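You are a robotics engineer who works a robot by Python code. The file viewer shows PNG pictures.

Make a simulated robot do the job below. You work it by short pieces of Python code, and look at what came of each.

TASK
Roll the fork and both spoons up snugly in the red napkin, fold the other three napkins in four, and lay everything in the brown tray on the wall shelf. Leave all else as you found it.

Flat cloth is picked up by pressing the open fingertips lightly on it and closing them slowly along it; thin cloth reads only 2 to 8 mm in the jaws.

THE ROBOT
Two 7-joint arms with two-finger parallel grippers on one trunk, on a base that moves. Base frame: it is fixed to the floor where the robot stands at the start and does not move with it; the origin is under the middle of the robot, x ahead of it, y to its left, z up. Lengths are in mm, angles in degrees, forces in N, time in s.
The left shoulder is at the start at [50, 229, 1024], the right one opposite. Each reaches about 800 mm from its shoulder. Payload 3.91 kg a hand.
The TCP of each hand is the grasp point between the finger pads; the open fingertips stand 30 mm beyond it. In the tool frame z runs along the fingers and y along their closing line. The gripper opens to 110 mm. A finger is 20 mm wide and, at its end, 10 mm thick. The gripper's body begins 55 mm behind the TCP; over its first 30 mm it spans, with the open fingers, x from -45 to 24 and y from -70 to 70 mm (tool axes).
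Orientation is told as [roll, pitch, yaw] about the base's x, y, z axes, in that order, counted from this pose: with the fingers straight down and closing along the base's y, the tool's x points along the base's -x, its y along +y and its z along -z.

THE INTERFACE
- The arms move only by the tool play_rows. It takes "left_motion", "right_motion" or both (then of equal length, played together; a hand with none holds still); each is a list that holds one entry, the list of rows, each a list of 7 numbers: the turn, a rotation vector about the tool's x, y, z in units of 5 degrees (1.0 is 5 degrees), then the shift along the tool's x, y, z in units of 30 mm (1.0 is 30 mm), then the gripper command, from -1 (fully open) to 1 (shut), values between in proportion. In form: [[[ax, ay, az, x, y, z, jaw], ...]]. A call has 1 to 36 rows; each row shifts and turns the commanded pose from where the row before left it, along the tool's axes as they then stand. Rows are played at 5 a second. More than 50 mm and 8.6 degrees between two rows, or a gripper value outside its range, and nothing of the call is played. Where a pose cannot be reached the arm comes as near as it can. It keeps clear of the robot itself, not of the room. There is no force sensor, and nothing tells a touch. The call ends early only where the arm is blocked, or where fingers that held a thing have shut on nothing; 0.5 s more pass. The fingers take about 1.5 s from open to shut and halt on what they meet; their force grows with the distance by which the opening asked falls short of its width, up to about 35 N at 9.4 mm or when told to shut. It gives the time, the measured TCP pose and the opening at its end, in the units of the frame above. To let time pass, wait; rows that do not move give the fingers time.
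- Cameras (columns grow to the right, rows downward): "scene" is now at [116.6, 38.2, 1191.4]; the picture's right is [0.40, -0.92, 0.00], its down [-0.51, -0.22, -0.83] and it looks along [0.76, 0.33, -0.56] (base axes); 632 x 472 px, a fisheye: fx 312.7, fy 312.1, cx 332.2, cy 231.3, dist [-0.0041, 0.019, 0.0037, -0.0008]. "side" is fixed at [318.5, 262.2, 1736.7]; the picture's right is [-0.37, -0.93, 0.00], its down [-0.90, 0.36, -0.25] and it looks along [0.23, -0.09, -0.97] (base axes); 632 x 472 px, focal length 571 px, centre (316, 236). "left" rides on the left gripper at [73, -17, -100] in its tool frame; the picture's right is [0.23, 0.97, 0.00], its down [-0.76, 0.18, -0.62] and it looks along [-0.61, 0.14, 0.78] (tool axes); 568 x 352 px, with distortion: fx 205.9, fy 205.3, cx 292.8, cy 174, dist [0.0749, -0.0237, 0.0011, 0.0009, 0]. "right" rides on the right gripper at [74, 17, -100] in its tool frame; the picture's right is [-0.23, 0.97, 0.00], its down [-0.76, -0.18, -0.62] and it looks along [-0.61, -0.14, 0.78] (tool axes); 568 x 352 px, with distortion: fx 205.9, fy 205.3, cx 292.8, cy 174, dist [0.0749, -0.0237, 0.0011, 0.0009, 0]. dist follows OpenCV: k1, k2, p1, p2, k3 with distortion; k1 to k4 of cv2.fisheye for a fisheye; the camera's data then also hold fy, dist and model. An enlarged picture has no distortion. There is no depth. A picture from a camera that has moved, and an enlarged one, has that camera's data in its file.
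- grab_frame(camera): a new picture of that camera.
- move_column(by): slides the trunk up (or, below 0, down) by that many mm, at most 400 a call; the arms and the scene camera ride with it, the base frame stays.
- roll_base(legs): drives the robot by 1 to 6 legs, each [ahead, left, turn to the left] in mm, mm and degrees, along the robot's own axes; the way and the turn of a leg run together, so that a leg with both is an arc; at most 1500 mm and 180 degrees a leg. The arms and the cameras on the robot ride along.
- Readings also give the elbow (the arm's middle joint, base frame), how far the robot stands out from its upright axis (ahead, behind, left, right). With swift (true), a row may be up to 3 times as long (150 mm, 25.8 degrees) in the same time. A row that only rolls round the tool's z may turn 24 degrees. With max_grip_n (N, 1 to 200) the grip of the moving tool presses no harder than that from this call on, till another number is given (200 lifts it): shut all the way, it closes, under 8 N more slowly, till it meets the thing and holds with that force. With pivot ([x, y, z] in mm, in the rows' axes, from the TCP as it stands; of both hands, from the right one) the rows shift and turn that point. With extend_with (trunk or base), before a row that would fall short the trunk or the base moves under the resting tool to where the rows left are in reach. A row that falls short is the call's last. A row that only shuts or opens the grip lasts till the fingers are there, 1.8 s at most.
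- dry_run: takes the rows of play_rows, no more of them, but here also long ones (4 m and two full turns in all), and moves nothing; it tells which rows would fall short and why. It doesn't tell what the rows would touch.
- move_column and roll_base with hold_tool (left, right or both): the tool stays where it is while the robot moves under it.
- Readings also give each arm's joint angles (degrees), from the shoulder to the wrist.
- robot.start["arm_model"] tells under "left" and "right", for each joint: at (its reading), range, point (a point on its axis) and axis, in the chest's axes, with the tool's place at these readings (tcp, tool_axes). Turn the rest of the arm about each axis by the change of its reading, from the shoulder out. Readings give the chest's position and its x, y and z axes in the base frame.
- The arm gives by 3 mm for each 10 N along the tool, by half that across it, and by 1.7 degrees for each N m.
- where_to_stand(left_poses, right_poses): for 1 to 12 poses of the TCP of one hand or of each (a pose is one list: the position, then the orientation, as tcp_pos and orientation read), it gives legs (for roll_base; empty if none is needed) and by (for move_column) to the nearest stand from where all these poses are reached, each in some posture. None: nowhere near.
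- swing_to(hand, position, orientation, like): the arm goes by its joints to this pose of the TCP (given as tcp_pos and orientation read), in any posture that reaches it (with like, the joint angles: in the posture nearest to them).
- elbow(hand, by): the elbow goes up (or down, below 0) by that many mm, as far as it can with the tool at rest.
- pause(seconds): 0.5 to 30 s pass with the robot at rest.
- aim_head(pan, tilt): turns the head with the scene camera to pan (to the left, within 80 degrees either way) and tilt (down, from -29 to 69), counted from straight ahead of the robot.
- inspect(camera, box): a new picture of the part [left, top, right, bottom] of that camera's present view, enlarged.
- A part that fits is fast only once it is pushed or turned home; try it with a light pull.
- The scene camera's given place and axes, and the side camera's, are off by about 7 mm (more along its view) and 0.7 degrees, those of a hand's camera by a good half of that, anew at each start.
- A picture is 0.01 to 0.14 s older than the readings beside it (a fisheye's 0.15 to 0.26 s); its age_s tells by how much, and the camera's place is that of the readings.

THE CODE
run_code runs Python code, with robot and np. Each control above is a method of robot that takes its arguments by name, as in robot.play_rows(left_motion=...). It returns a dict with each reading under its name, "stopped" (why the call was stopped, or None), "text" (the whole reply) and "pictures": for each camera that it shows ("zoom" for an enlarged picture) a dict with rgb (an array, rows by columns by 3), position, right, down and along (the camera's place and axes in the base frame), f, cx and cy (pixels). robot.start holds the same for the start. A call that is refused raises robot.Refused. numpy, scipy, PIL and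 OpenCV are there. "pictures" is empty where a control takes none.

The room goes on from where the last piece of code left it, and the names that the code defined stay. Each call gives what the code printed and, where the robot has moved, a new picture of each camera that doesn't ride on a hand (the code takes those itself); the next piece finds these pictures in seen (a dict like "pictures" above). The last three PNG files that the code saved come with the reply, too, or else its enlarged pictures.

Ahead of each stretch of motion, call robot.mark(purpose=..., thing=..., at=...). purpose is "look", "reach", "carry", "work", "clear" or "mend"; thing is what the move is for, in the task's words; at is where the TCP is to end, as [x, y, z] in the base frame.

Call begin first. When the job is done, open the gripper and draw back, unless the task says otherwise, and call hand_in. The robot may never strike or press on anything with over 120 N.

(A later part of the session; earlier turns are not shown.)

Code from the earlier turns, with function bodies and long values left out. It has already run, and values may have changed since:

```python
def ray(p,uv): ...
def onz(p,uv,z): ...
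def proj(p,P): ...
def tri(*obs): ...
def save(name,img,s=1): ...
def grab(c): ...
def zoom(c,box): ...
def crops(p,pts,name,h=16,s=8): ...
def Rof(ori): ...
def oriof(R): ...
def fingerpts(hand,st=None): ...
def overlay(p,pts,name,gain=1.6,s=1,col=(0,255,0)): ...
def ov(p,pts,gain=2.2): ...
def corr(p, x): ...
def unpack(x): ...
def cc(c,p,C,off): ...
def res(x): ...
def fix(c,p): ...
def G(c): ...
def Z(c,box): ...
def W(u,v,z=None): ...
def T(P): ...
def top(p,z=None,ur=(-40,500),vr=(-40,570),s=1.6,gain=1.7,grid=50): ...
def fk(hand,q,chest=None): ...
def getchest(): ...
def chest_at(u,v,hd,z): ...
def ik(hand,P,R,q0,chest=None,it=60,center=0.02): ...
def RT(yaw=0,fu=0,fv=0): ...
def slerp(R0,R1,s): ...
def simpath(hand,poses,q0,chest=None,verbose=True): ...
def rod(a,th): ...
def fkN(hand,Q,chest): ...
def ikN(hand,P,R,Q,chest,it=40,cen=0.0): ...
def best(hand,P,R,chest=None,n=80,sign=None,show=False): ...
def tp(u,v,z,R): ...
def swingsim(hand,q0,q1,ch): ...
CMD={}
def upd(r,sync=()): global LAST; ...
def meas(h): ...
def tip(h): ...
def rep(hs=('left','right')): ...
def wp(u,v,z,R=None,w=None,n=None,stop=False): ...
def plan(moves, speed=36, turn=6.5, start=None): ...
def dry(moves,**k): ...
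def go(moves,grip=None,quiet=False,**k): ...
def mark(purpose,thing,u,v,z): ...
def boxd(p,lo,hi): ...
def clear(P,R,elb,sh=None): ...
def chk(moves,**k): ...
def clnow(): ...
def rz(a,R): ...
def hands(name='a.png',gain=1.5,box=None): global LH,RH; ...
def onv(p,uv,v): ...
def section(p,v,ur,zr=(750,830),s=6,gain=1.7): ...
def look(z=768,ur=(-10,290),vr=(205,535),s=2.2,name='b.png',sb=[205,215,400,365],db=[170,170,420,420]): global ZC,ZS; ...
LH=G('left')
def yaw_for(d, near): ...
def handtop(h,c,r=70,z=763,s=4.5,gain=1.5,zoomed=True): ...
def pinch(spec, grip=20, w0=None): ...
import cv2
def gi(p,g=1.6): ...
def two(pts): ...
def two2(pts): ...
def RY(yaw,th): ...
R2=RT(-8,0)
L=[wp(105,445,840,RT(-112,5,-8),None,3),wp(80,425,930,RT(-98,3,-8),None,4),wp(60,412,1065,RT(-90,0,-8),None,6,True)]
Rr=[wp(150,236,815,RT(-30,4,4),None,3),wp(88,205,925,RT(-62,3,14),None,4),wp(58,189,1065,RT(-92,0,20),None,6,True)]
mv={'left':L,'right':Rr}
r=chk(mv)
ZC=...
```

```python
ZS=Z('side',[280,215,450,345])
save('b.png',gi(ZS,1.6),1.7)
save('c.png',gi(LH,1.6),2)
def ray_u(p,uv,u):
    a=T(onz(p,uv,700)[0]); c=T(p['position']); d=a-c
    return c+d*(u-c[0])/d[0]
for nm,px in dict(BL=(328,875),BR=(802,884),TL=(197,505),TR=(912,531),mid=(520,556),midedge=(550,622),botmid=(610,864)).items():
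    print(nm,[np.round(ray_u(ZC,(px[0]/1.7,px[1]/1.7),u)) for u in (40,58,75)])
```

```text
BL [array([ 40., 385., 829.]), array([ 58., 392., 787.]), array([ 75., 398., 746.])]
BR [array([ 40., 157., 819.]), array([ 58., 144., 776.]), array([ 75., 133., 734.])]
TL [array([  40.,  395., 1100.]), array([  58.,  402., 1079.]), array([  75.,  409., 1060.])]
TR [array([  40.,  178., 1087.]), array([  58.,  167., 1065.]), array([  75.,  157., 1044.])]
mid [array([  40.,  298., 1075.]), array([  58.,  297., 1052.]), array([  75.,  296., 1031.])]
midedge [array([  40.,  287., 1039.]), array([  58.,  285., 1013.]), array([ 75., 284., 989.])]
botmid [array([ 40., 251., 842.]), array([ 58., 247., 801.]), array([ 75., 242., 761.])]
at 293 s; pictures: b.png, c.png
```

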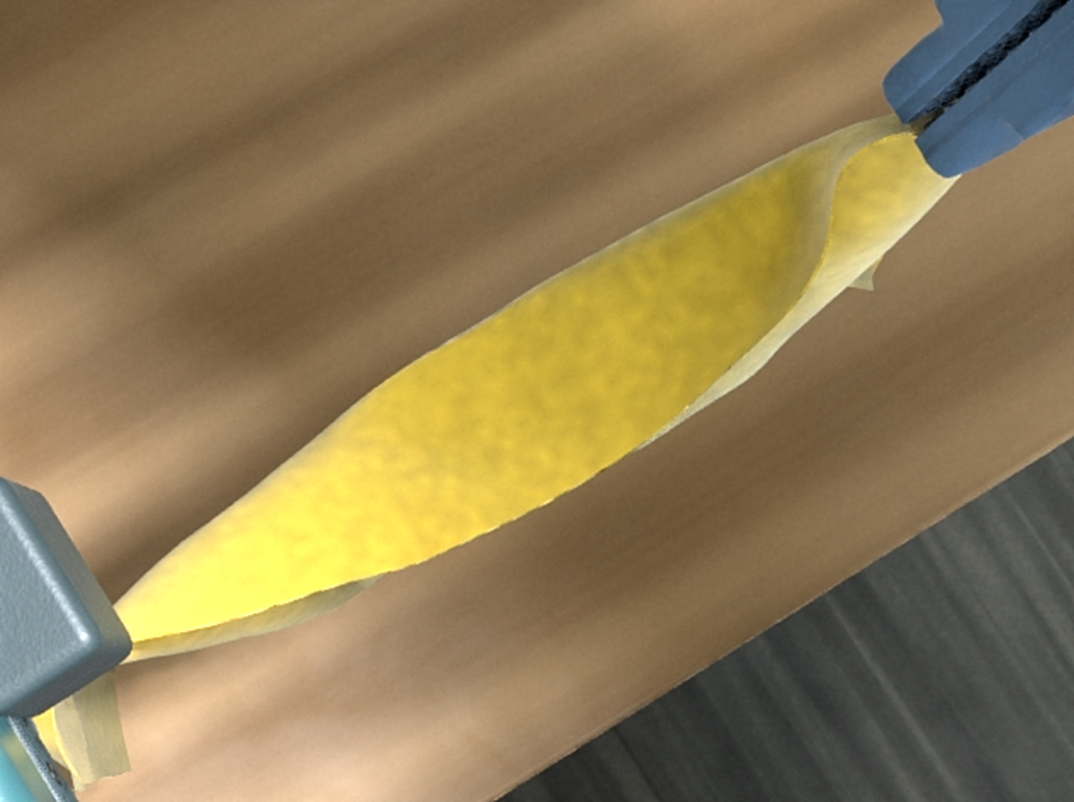

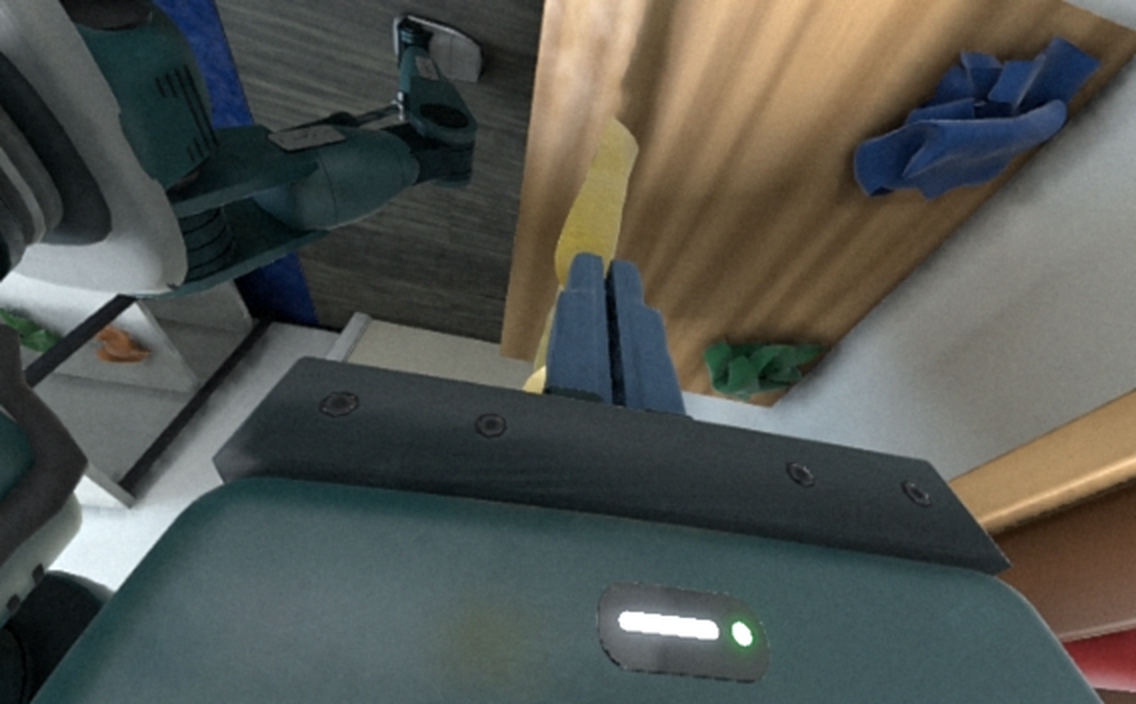

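```python
def t3(*obs):
    r=tri(*obs)
    P=r[0] if isinstance(r,tuple) else r
    return np.round(T(np.array(P).ravel()[:3]),1), (np.round(r[1],1) if isinstance(r,tuple) else None)
s=1.7
print('BL',t3((ZC,(328/s,875/s)),(ZS,(130/s,769/s))), t3((ZC,(328/s,875/s)),(LH,(616/2,117/2))))
print('BR',t3((ZC,(802/s,884/s)),(ZS,(874/s,289/s))))
# top edge: intersect scene curve with side curve
ce=[(222,503),(300,540),(400,588),(480,614),(550,622),(620,612),(700,587),(745,545),(775,508),(815,508)]
se=[(130,643),(250,617),(380,575),(500,525),(600,472),(680,415),(760,340),(820,260),(835,185),(870,145),(915,133)]
from scipy.interpolate import interp1d
sef=interp1d(np.arange(len(se)),np.array(se),axis=0)(np.linspace(0,len(se)-1,300))
E=[]
for c in ce:
    b=min(((tri((ZC,(c[0]/s,c[1]/s)),(ZS,(q[0]/s,q[1]/s)))) for q in sef),key=lambda r:np.max(r[1]))
    E.append(T(b[0])); print(np.round(E[-1]),np.round(b[1],1))
E=np.array(E); print(np.linalg.norm(np.diff(E,axis=0),axis=1).sum(), np.linalg.norm(E[0]-E[-1]))
```

```text
BL (array([ 54.3, 388.8, 797.1]), array([1.6, 1.6])) (array([ 70.6, 386.6, 781. ]), array([11.4, 11.4]))
BR (array([ 62.2, 141.6, 765.4]), array([0.2, 0.2]))
[  49.  385. 1093.] [5.3 5.3]
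[  50.  369. 1071.] [0.1 0.1]
[  43.  337. 1054.] [0.1 0.1]
[  40.  311. 1044.] [0.2 0.2]
[  38.  287. 1042.] [0.1 0.1]
[  38.  264. 1047.] [0.1 0.1]
[  44.  237. 1052.] [0.1 0.1]
[  53.  223. 1064.] [0.1 0.1]
[  60.  214. 1075.] [0. 0.]
[  58.  202. 1077.] [0. 0.]
215.93817903217587 184.1012935381685
at 293 s; pictures: none, as the robot has not moved
```

```python
mark('work','yellow napkin',55,420,1078)
mv={'left':[wp(56,420,1078,RT(-90,0,-8),None,3,True)],'right':[wp(54,182,1078,RT(-92,0,28),None,3,True)]}
go(mv,grip=25)
ZC=Z('scene',[215,110,475,370]); ZS=Z('side',[280,215,450,345])
save('a.png',gi(ZC,1.7),1.7);save('b.png',gi(ZS,1.6),1.4)
```

```text
left tip [  56.2  419.2 1079.3] meas-cmd [ 0.3 -0.9  1.3] dR 0.3 w 1.7 q [111.  45. -94. 124. 110. -83. -12.] elb [ -23.  738. 1288.]
right tip [  53.7  182.  1078.7] meas-cmd [-0.1  0.1  0.7] dR 0.4 w 2.0 q [ 114.   61. -102.  129.  -63.   65.  -25.] elb [ -83. -188. 1268.]
t 294.1 stopped None chest [-288.6  303.2 1204.8]
at 294 s; pictures: scene, side, a.png, b.png
```

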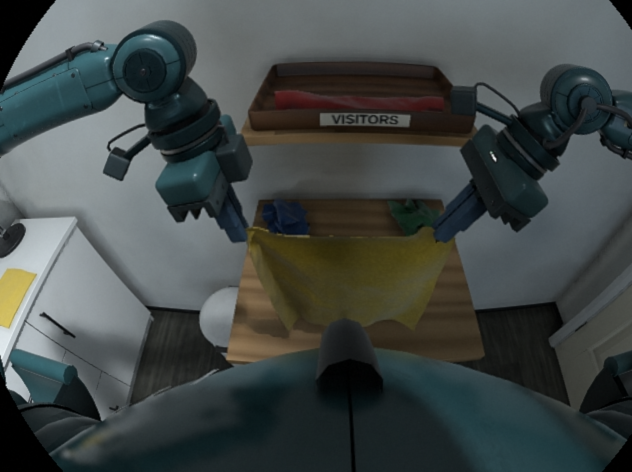

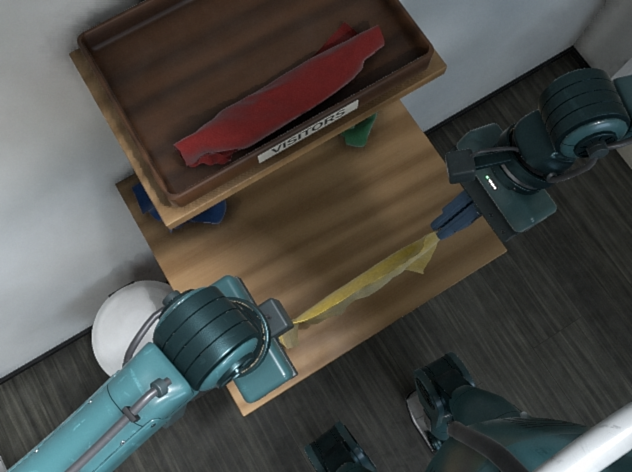

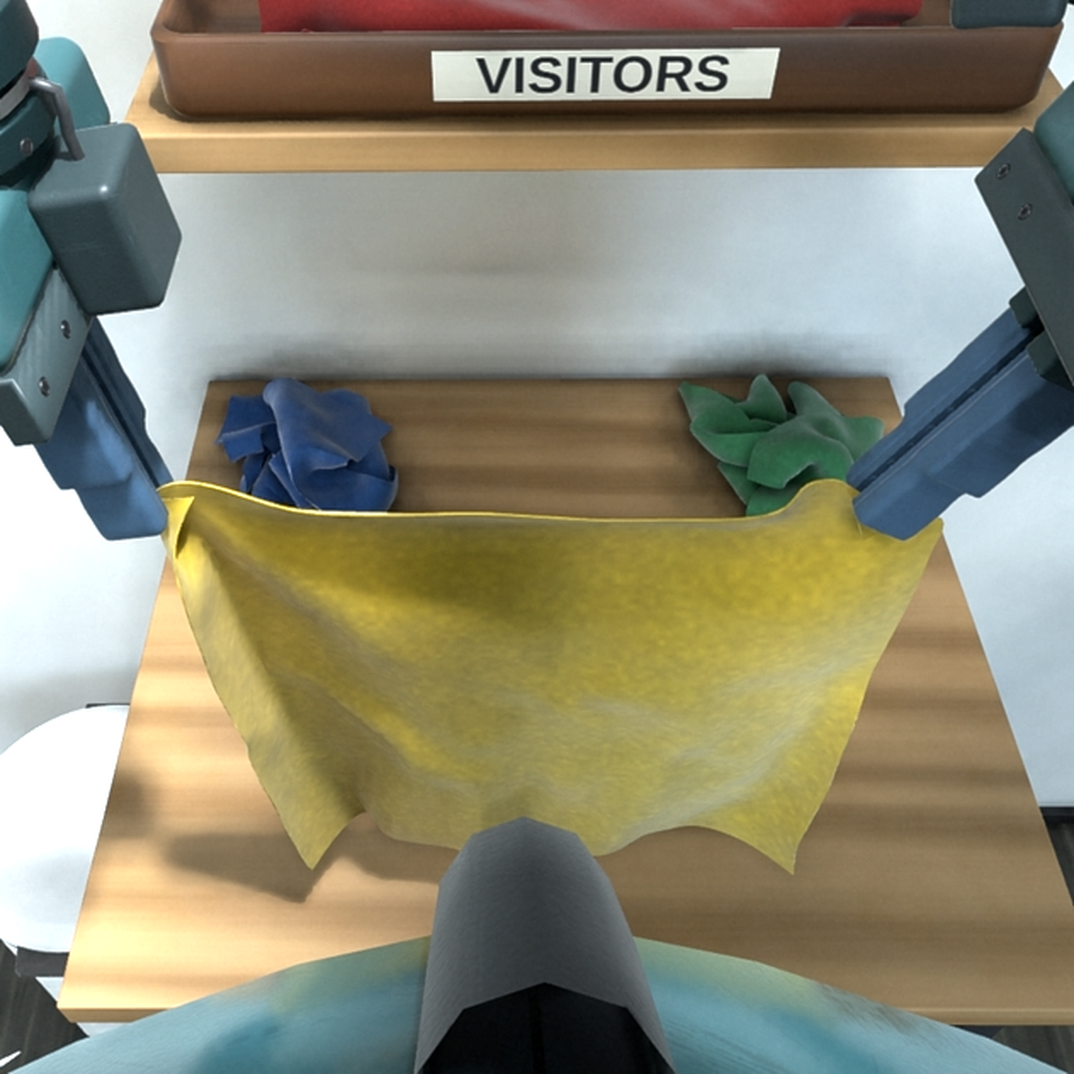

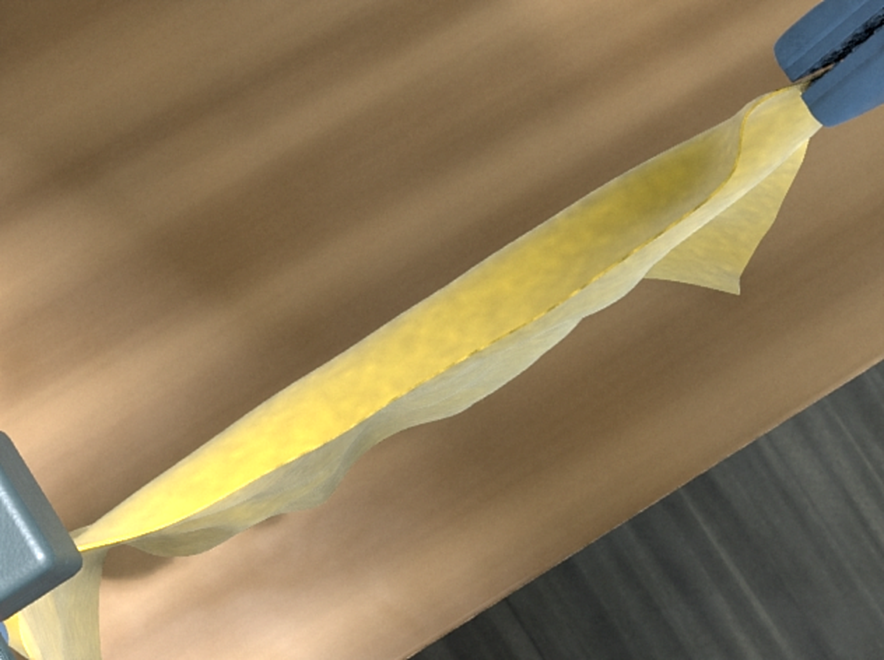

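```python
def pair(pts,vl,vr,fvl=-8,fvr=25,ul=1.5,ur=0):
    # pts: (u,z,fu,dyaw,kfv,n,stop)
    return {'left':[wp(u+ul,vl,z,RT(-90-dy,fu,fvl*k),None,n,st) for (u,z,fu,dy,k,n,st) in pts],
            'right':[wp(u+ur,vr,z+0.5,RT(-90+dy,fu,fvr*k),None,n,st) for (u,z,fu,dy,k,n,st) in pts]}
pts=[(38,1060,2,0,1,2,False),(75,1012,10,0,1,3,False),(135,955,20,0,1,3,False),(195,905,30,0,1,3,False),(243,880,35,0,1,3,True)]
mv=pair(pts,421.5,180.5)
r=chk(mv)
```

```text
left min shelf clearance 45 at row 7 of 14 end 52 margin 13 err 0.0 q [  85.   38. -112.  107.   40.  -53.   -1.] elb [  15.  708. 1177.]
right min shelf clearance 48 at row 7 of 14 end 52 margin 9 err 0.0 q [  83.   48. -112.  106. -134.   29.  -14.] elb [ -17. -142. 1172.]
14 rows; every row is in reach
at 295 s; pictures: scene, side
```

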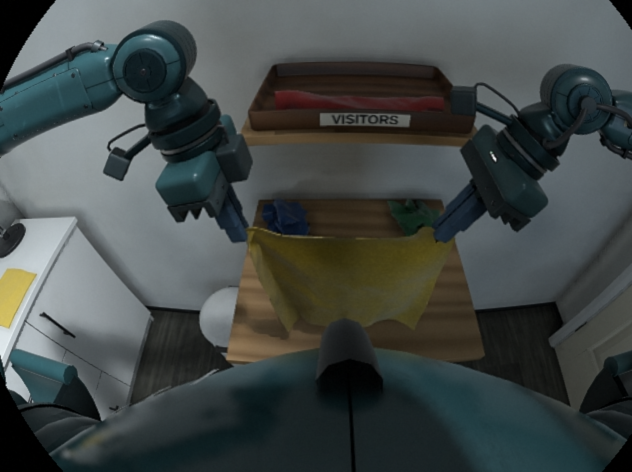

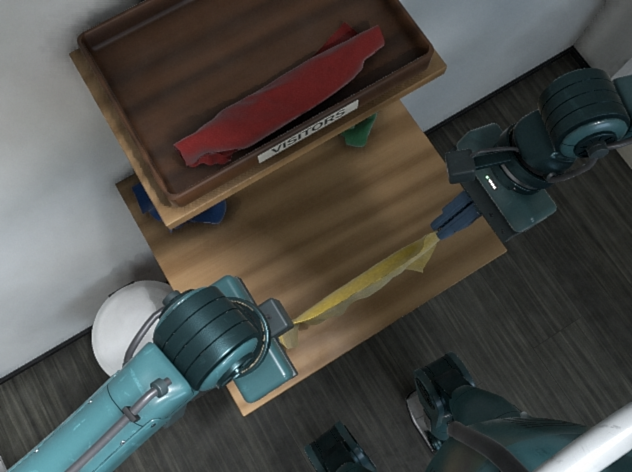

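```python
pts=[(40,1060,2,0,1,2,False),(77,1012,10,0,.9,3,False),(135,955,20,0,.8,3,False),(195,905,29,0,.7,3,False),(243,880,33,0,.7,3,True)]
mv=pair(pts,421.5,180.5)
go(mv,grip=25)
def lk(ur=(-10,300),vr=(110,490),s=1.9,z=764,name='b.png'):
    look(z=z,ur=ur,vr=vr,s=s,name=name,sb=[200,140,480,400],db=[250,210,450,375])
lk()
hands('h.png')
```

```text
left tip [244.2 421.  881.3] meas-cmd [-0.1 -0.4  1.4] dR 0.4 w 1.7 q [  88.   36. -113.  106.   45.  -55.   -2.] elb [  22.  698. 1186.]
right tip [242.1 181.6 880. ] meas-cmd [-0.6  1.  -0.4] dR 0.6 w 2.0 q [  89.   43. -116.  106. -133.   38.   -7.] elb [   1. -123. 1190.]
t 298.0 stopped None chest [-288.7  303.2 1204.9]
at 298 s; pictures: scene, side, b.png, h.png
```

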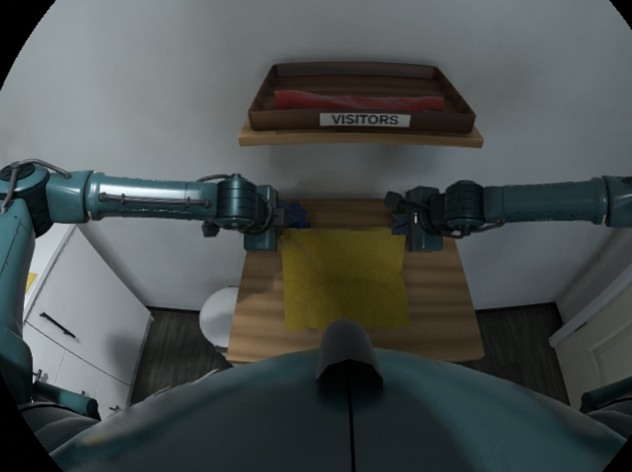

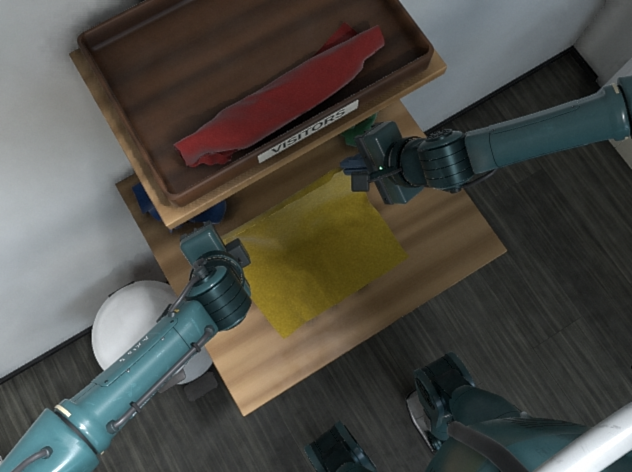

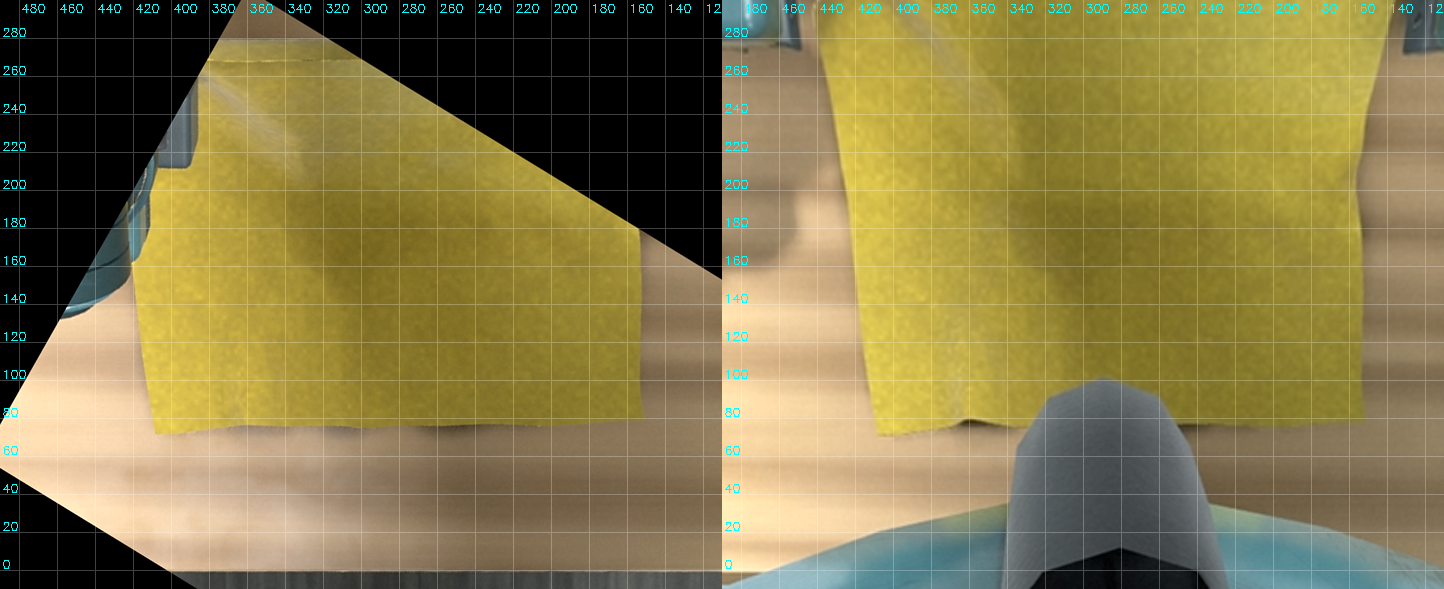

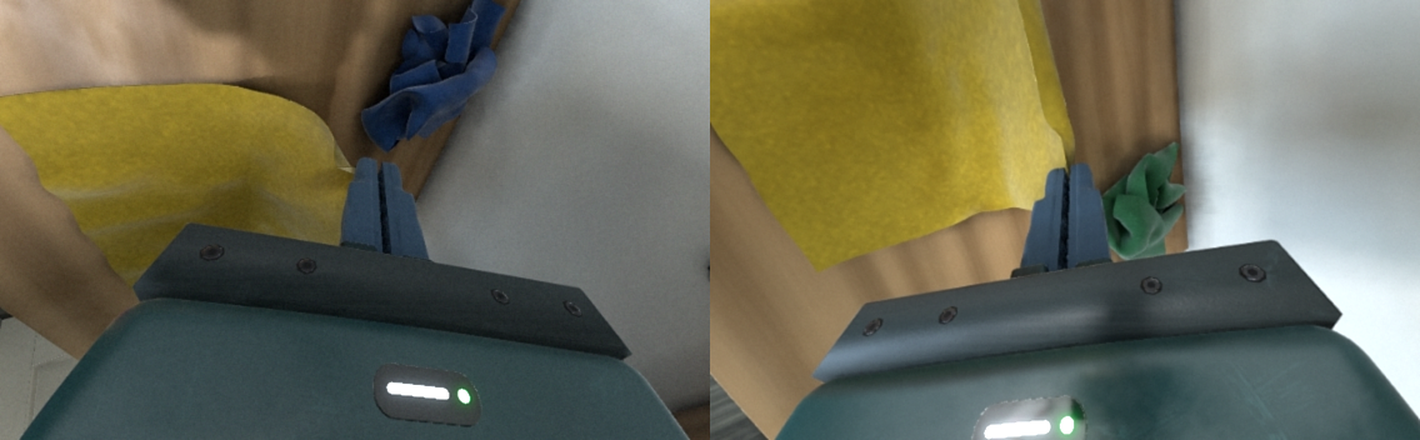

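```python
mark('work','yellow napkin',96,405,772)
L=[wp(205,418,890,RT(-95,23,-5),None,2),wp(160,413,849,RT(-108,14,-2),None,3),wp(122,408,808,RT(-122,8,3),None,3),wp(97,405.5,783,RT(-133,7,7),None,2),wp(95,405,772,RT(-135,7,8),None,2,True)]
Rr=[wp(206,178,890,RT(-85,23,15),None,2),wp(163,174,849,RT(-72,13,10),None,3),wp(127,171,808,RT(-58,5,5),None,3),wp(103,169,783,RT(-47,1,1),None,2),wp(101,169,771,RT(-45,0,0),None,2,True)]
mv={'left':L,'right':Rr}
r=chk(mv)
if 'every row is in reach' in r['text']:
    go(mv,grip=25)
    lk()
    hands('h.png')
    save('a.png',gi(Z('scene',[265,250,430,350]),1.7),1.8)
```

```text
left min shelf clearance 43 at row 1 of 12 end 114 margin 23 err 0.0 q [  83.   20. -124.  104.   65.  -65.  -40.] elb [  54.  623. 1157.]
right min shelf clearance 41 at row 1 of 12 end 96 margin 19 err 0.0 q [  87.   29. -128.  103. -104.   53.  -55.] elb [  41.  -60. 1176.]
12 rows; every row is in reach
left tip [ 94.6 405.6 773.5] meas-cmd [-0.3  0.6  1.5] dR 0.3 w 1.7 q [  85.   19. -126.  104.   67.  -64.  -39.] elb [  57.  618. 1166.]
right tip [ 99.7 169.2 771.6] meas-cmd [-1.1  0.1  0.6] dR 0.3 w 2.0 q [  86.   30. -126.  103. -104.   54.  -56.] elb [  38.  -63. 1172.]
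t 301.0 stopped None chest [-288.6  303.  1204.3]
at 301 s; pictures: scene, side, b.png, h.png, a.png
```

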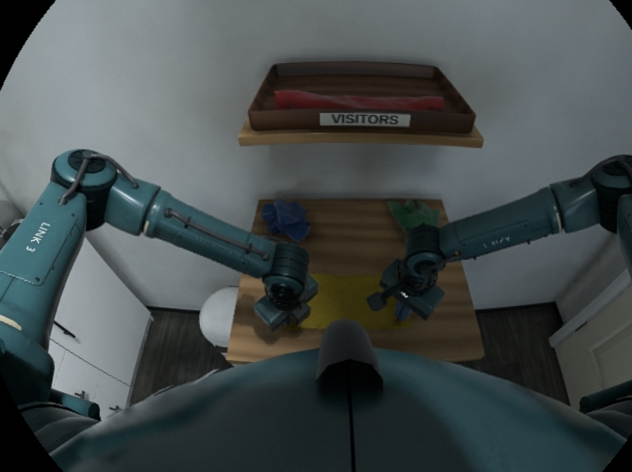

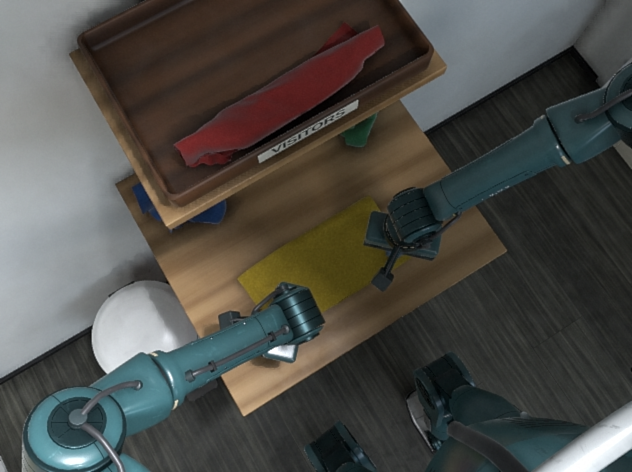

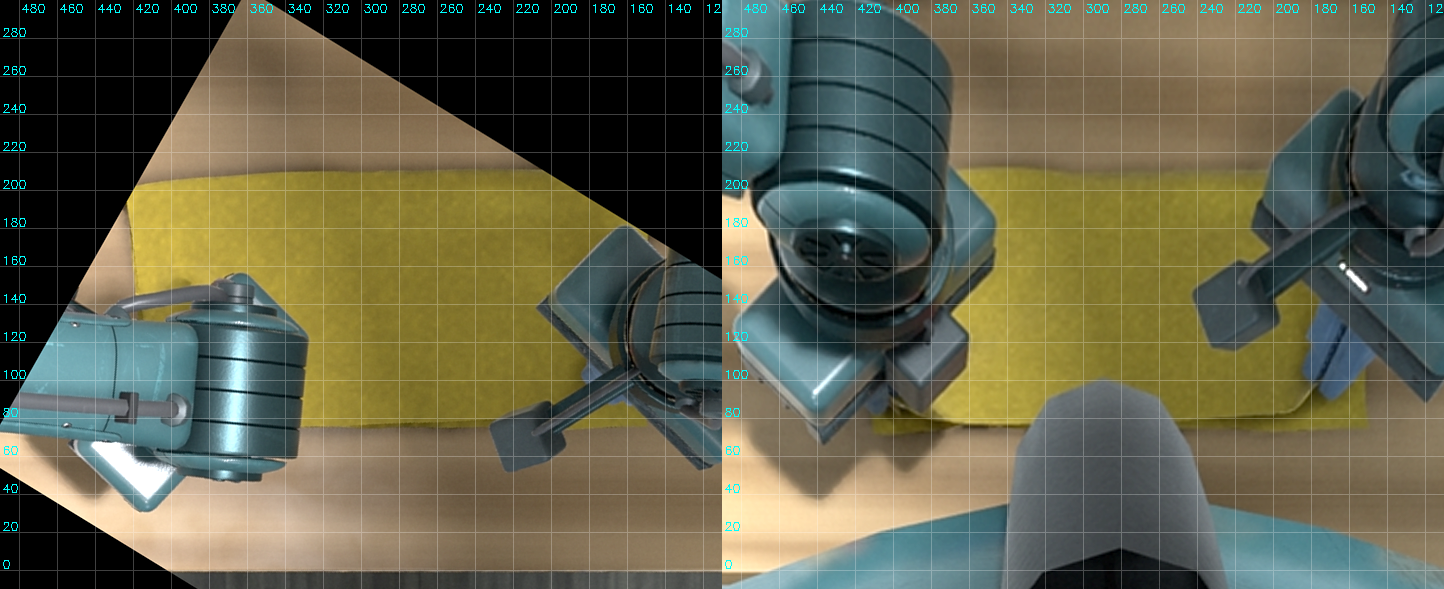

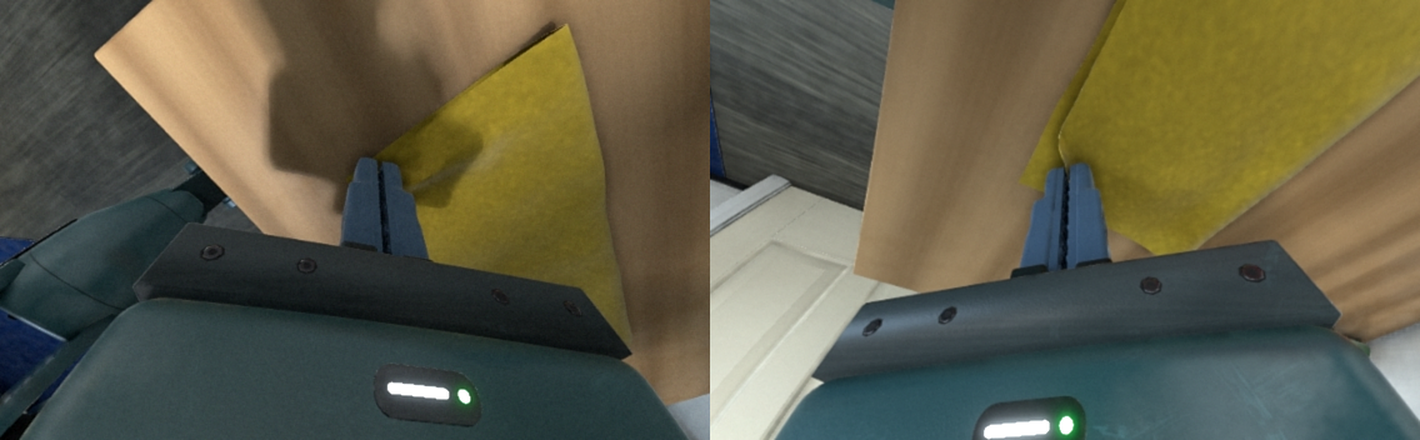

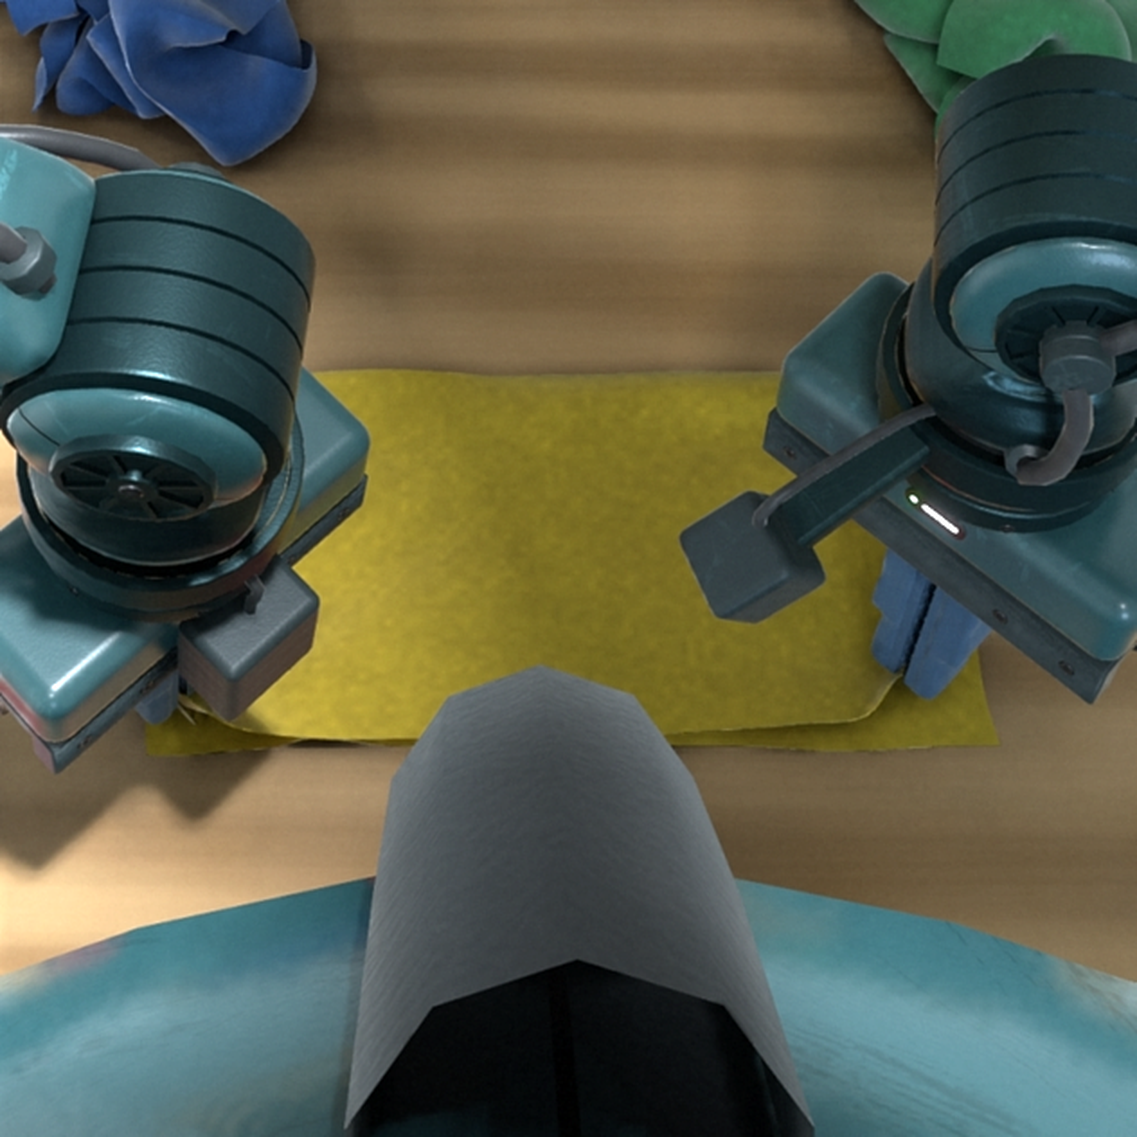

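```python
o=plan({'left':[wp(95,405,790,RT(-135,7,8),None,2)]})
def desc(x,d=0):
    if isinstance(x,dict): return {k:desc(v,d+1) for k,v in x.items()}
    if isinstance(x,(list,tuple)): return (type(x).__name__,len(x),[desc(y,d+1) for y in x[:3]] if d<4 else None)
    if isinstance(x,np.ndarray): return ('arr',x.shape)
    return x
print(desc(o))
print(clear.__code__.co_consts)
```

```text
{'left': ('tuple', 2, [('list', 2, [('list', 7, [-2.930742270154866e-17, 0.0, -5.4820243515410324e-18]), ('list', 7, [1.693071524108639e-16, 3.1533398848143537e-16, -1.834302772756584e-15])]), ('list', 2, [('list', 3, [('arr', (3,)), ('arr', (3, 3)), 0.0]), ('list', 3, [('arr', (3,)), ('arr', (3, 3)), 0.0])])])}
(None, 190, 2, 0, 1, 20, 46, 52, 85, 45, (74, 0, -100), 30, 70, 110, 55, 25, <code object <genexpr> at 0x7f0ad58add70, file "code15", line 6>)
at 301 s; pictures: none, as the robot has not moved
```

```python
from scipy.spatial import cKDTree
def _box(x,y,z,st=8):
    g=[np.linspace(a,b,max(2,int(abs(b-a)/st)+1)) for a,b in (x,y,z)]
    X=np.stack(np.meshgrid(*g,indexing='ij'),-1).reshape(-1,3)
    m=np.zeros(len(X),bool)
    for i,(a,b) in enumerate((x,y,z)): m|=np.isclose(X[:,i],a)|np.isclose(X[:,i],b)
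    return X[m]
def _cyl(r,z0,z1):
    return np.array([(r*np.cos(a),r*np.sin(a),z) for a in np.linspace(0,2*np.pi,32,endpoint=False) for z in np.arange(z0,z1+1,8)])
def handcloud(h,w):
    sy=-17 if h=='left' else 17
    return np.vstack([_box((-10,10),(w/2,w/2+15),(-55,30)),_box((-10,10),(-w/2-15,-w/2),(-55,30)),_box((-26,26),(-70,70),(-112,-55)),_box((-47,-24),(-22,22),(-112,-60)),
        _cyl(44,-160,-112),_cyl(52,-240,-160),_box((62,102),(sy-20,sy+20),(-135,-92)),_box((40,70),(sy-8,sy+8),(-145,-115))])
def gap(mv,**k):
    o=plan(mv,**k); n=max(len(v[1]) for v in o.values()); out=[]
    for i in range(n):
        C={}
        for h in ('left','right'):
            P,R,w=(o[h][1][min(i,len(o[h][1])-1)] if h in o else CMD[h])
            C[h]=handcloud(h,w)@R.T+P
        out.append(cKDTree(C['left']).query(C['right'])[0].min())
    print('hand gap',np.round(out).astype(int).tolist()); return min(out)
RLn=RT(0,9); RRf=RT(-180,-2)
L=[wp(91,409,769,RT(-135,7,8),22,3),wp(88,409,800,RT(-122,7,5),26,2),wp(68,385,815,RT(-68,9,0),28,7),wp(72,325,808,RT(-18,9,0),28,7),wp(97,283,785,RLn,28,4,True)]
Rr=[wp(95,163,767,RT(-45,0),22,3),wp(99,162,800,RT(-58,0),26,2),wp(160,170,808,RT(-112,0),28,7),wp(198,235,802,RT(-162,-1),28,7),wp(192,285,786,RRf,28,4,True)]
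mv={'left':L,'right':Rr}
gap(mv,turn=8);r=chk(mv,turn=8)
```

```text
hand gap [66, 71, 73, 73, 73, 75, 78, 79, 84, 88, 96, 107, 121, 125, 115, 104, 96, 83, 67, 58, 54, 49, 33, 23, 19]
left min shelf clearance 113 at row 0 of 25 end 130 margin 21 err 0.0 q [ 63.  12. -97.  95.  53. -80.  89.] elb [  32.  577. 1060.]
right min shelf clearance 24 at row 19 of 25 end 37 margin 21 err 0.0 q [  76.    9. -107.   69.  -95.   68.   63.] elb [  61.   46. 1124.]
25 rows; every row is in reach
at 301 s; pictures: scene, side
```

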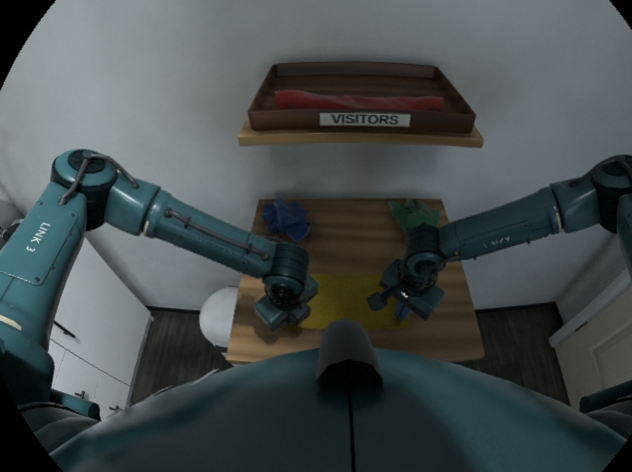

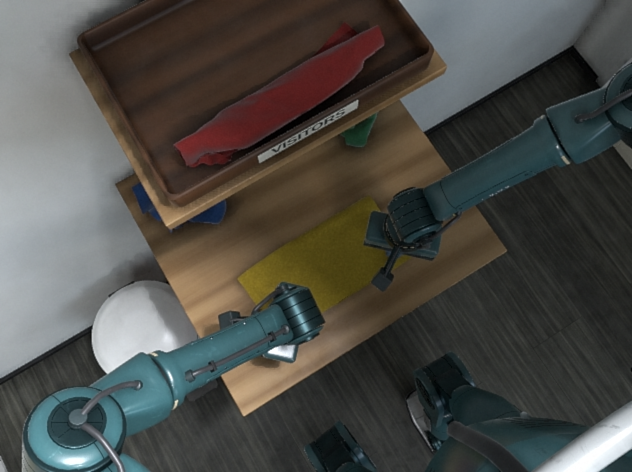

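```python
RLn=RT(0,13)
L=[wp(91,409,769,RT(-135,7,8),22,3),wp(88,409,800,RT(-122,7,5),26,2),wp(68,385,815,RT(-68,10,0),28,7),wp(72,325,808,RT(-18,13,0),28,7),wp(95,283,785,RLn,28,4,True)]
Rr=[wp(95,163,767,RT(-45,0),22,3),wp(99,162,800,RT(-58,0),26,2),wp(160,170,806,RT(-112,0),28,7),wp(198,235,798,RT(-162,-1),28,7),wp(193,285,786,RRf,28,4,True)]
mv={'left':L,'right':Rr}
gap(mv,turn=8)
mark('reach','yellow napkin',95,283,785)
go(mv,turn=8)
def lk(ur=(-10,300),vr=(110,490),s=1.9,z=764,name='b.png'):
    look(z=z,ur=ur,vr=vr,s=s,name=name,sb=[170,110,480,400],db=[250,210,450,375])
lk()
hands('h.png')
```

```text
hand gap [66, 71, 73, 73, 73, 75, 78, 79, 84, 89, 96, 108, 122, 125, 116, 106, 99, 86, 72, 64, 61, 56, 41, 32, 29]
left tip [ 94.5 283.8 785.9] meas-cmd [-0.4  0.8  1. ] dR 0.3 w 27.5 q [  63.   12. -100.   98.   48.  -80.   93.] elb [  33.  577. 1064.]
right tip [191.3 285.4 786.7] meas-cmd [-1.7  0.3  0.7] dR 0.1 w 27.5 q [  79.    8. -112.   69.  -90.   65.   63.] elb [  64.   51. 1139.]
t 306.4 stopped None chest [-288.6  303.2 1205.5]
at 306 s; pictures: scene, side, b.png, h.png
```

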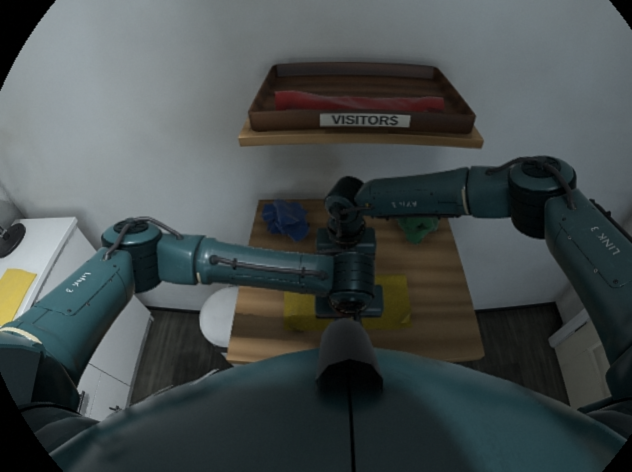

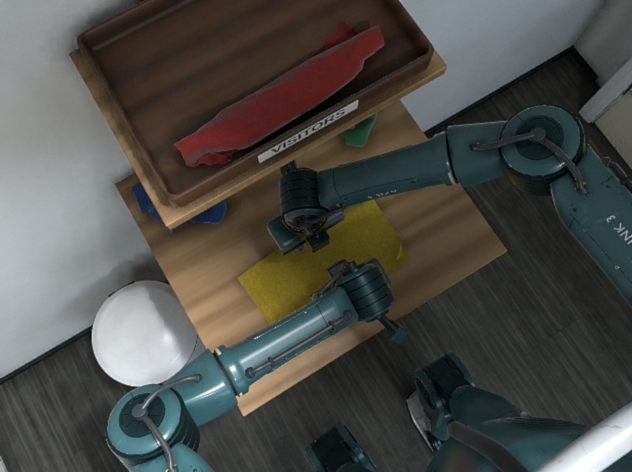

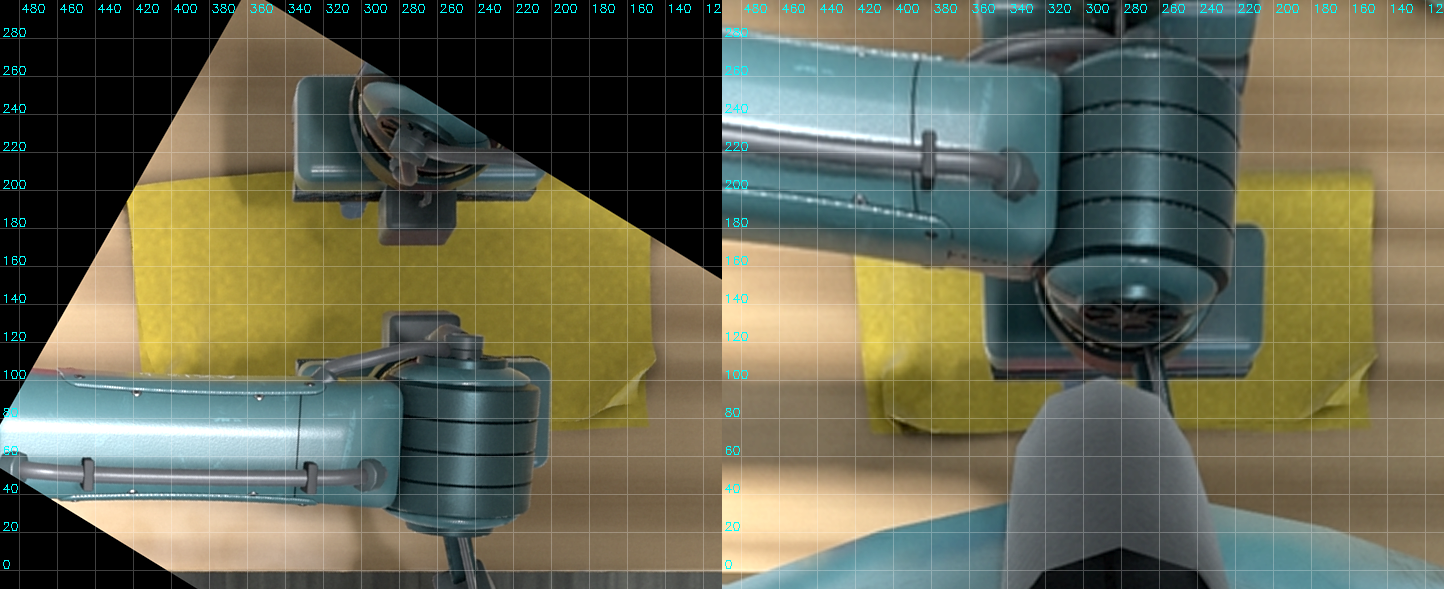

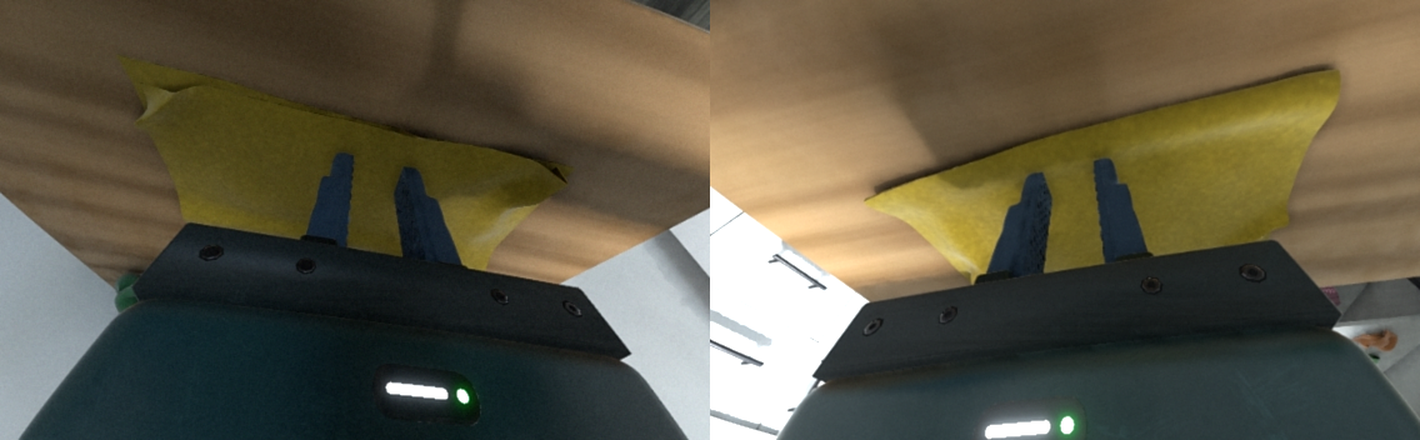

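```python
def hview(ur,vr,z=764,s=2.4,name='a.png',gain=1.9):
    ims=[]
    for h in ('left','right'):
        p=G(h); im=top(p,z,ur,vr,s=s,gain=gain,grid=20).copy()
        t=T(meas(h)[0]+30*meas(h)[1][:,2])
        cv2.circle(im,(int((vr[1]-t[1])*s),int((ur[1]-t[0])*s)),3,(255,0,0),-1)
        ims.append(im)
    save(name,np.hstack(ims))
hview((50,240),(130,440))
```

```text
at 306 s; pictures: a.png
```

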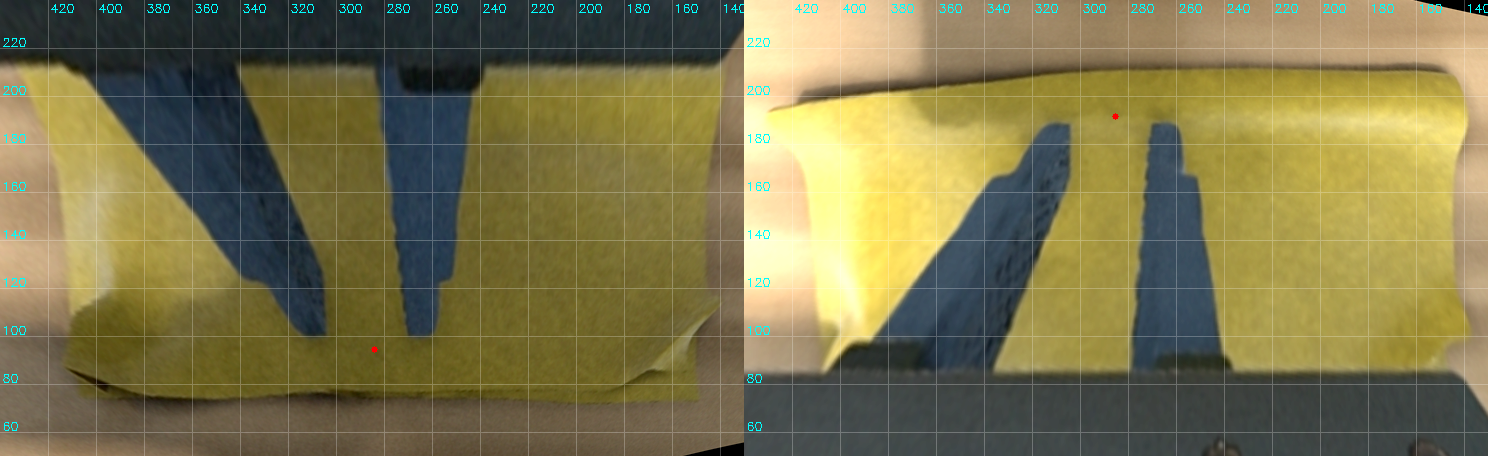

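```python
mark('reach','yellow napkin',98,280,763)
L=[wp(98,279.7,772,RLn,31,2),wp(98,279.7,762,RLn,31,2,True),wp(98.5,279.7,762,RLn,14,3),wp(99,279.7,762,RLn,0,3,True)]
Rr=[wp(194,282,773,RRf,31,2),wp(194,282,762,RRf,31,2,True),wp(194,282.4,762,RRf,14,3),wp(194.3,282,762,RRf,0,3,True)]
mv={'left':L,'right':Rr}
gap(mv)
go(mv,grip=25)
hands('h.png',gain=2)
```

```text
hand gap [28, 27, 27, 27, 27, 27, 27, 26, 26, 26]
left tip [ 98.8 279.6 765.3] meas-cmd [-0.3 -0.2  3.3] dR 0.5 w 2.0 q [  61.   10. -101.   94.   46.  -78.   93.] elb [  29.  570. 1053.]
right tip [193.2 282.7 764. ] meas-cmd [-1.   0.6  2. ] dR 0.3 w 2.6 q [  76.    7. -113.   66.  -91.   63.   61.] elb [  61.   57. 1125.]
t 315.5 stopped None chest [-289.4  303.2 1205.4]
at 315 s; pictures: scene, side, h.png
```

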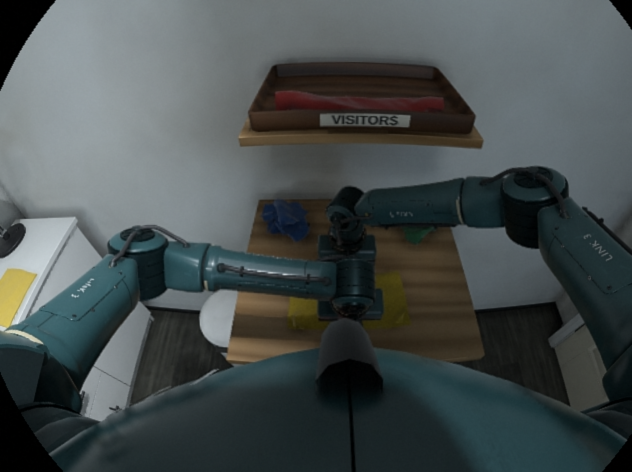

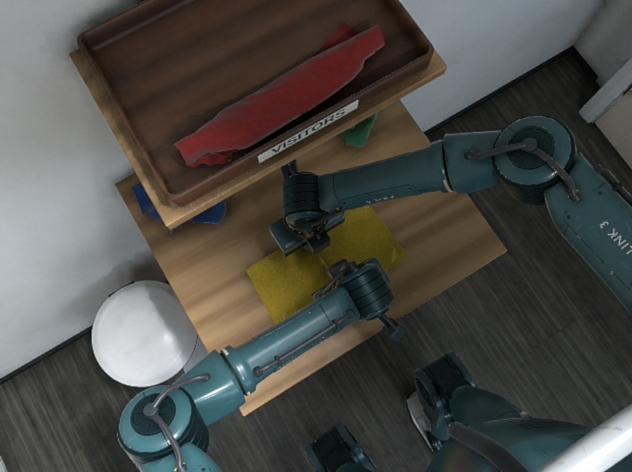

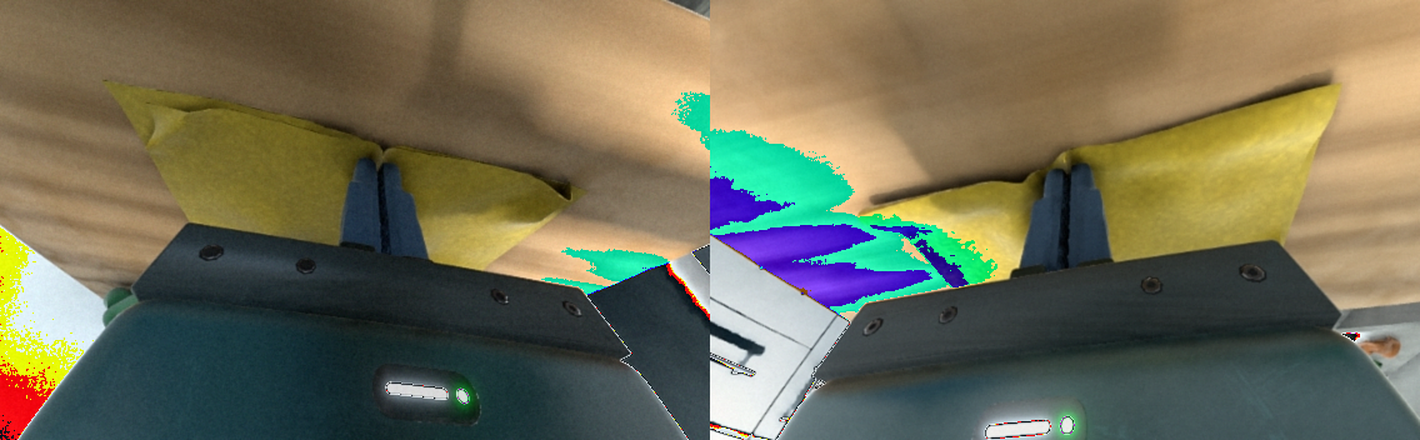

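```python
save('a.png',np.hstack([gi(Z('left',[255,90,355,160]),2.4),gi(Z('right',[235,90,335,160]),1.6)]),1.3)
hview((50,240),(130,440),name='b.png',gain=1.7)
```

```text
at 315 s; pictures: a.png, b.png
```

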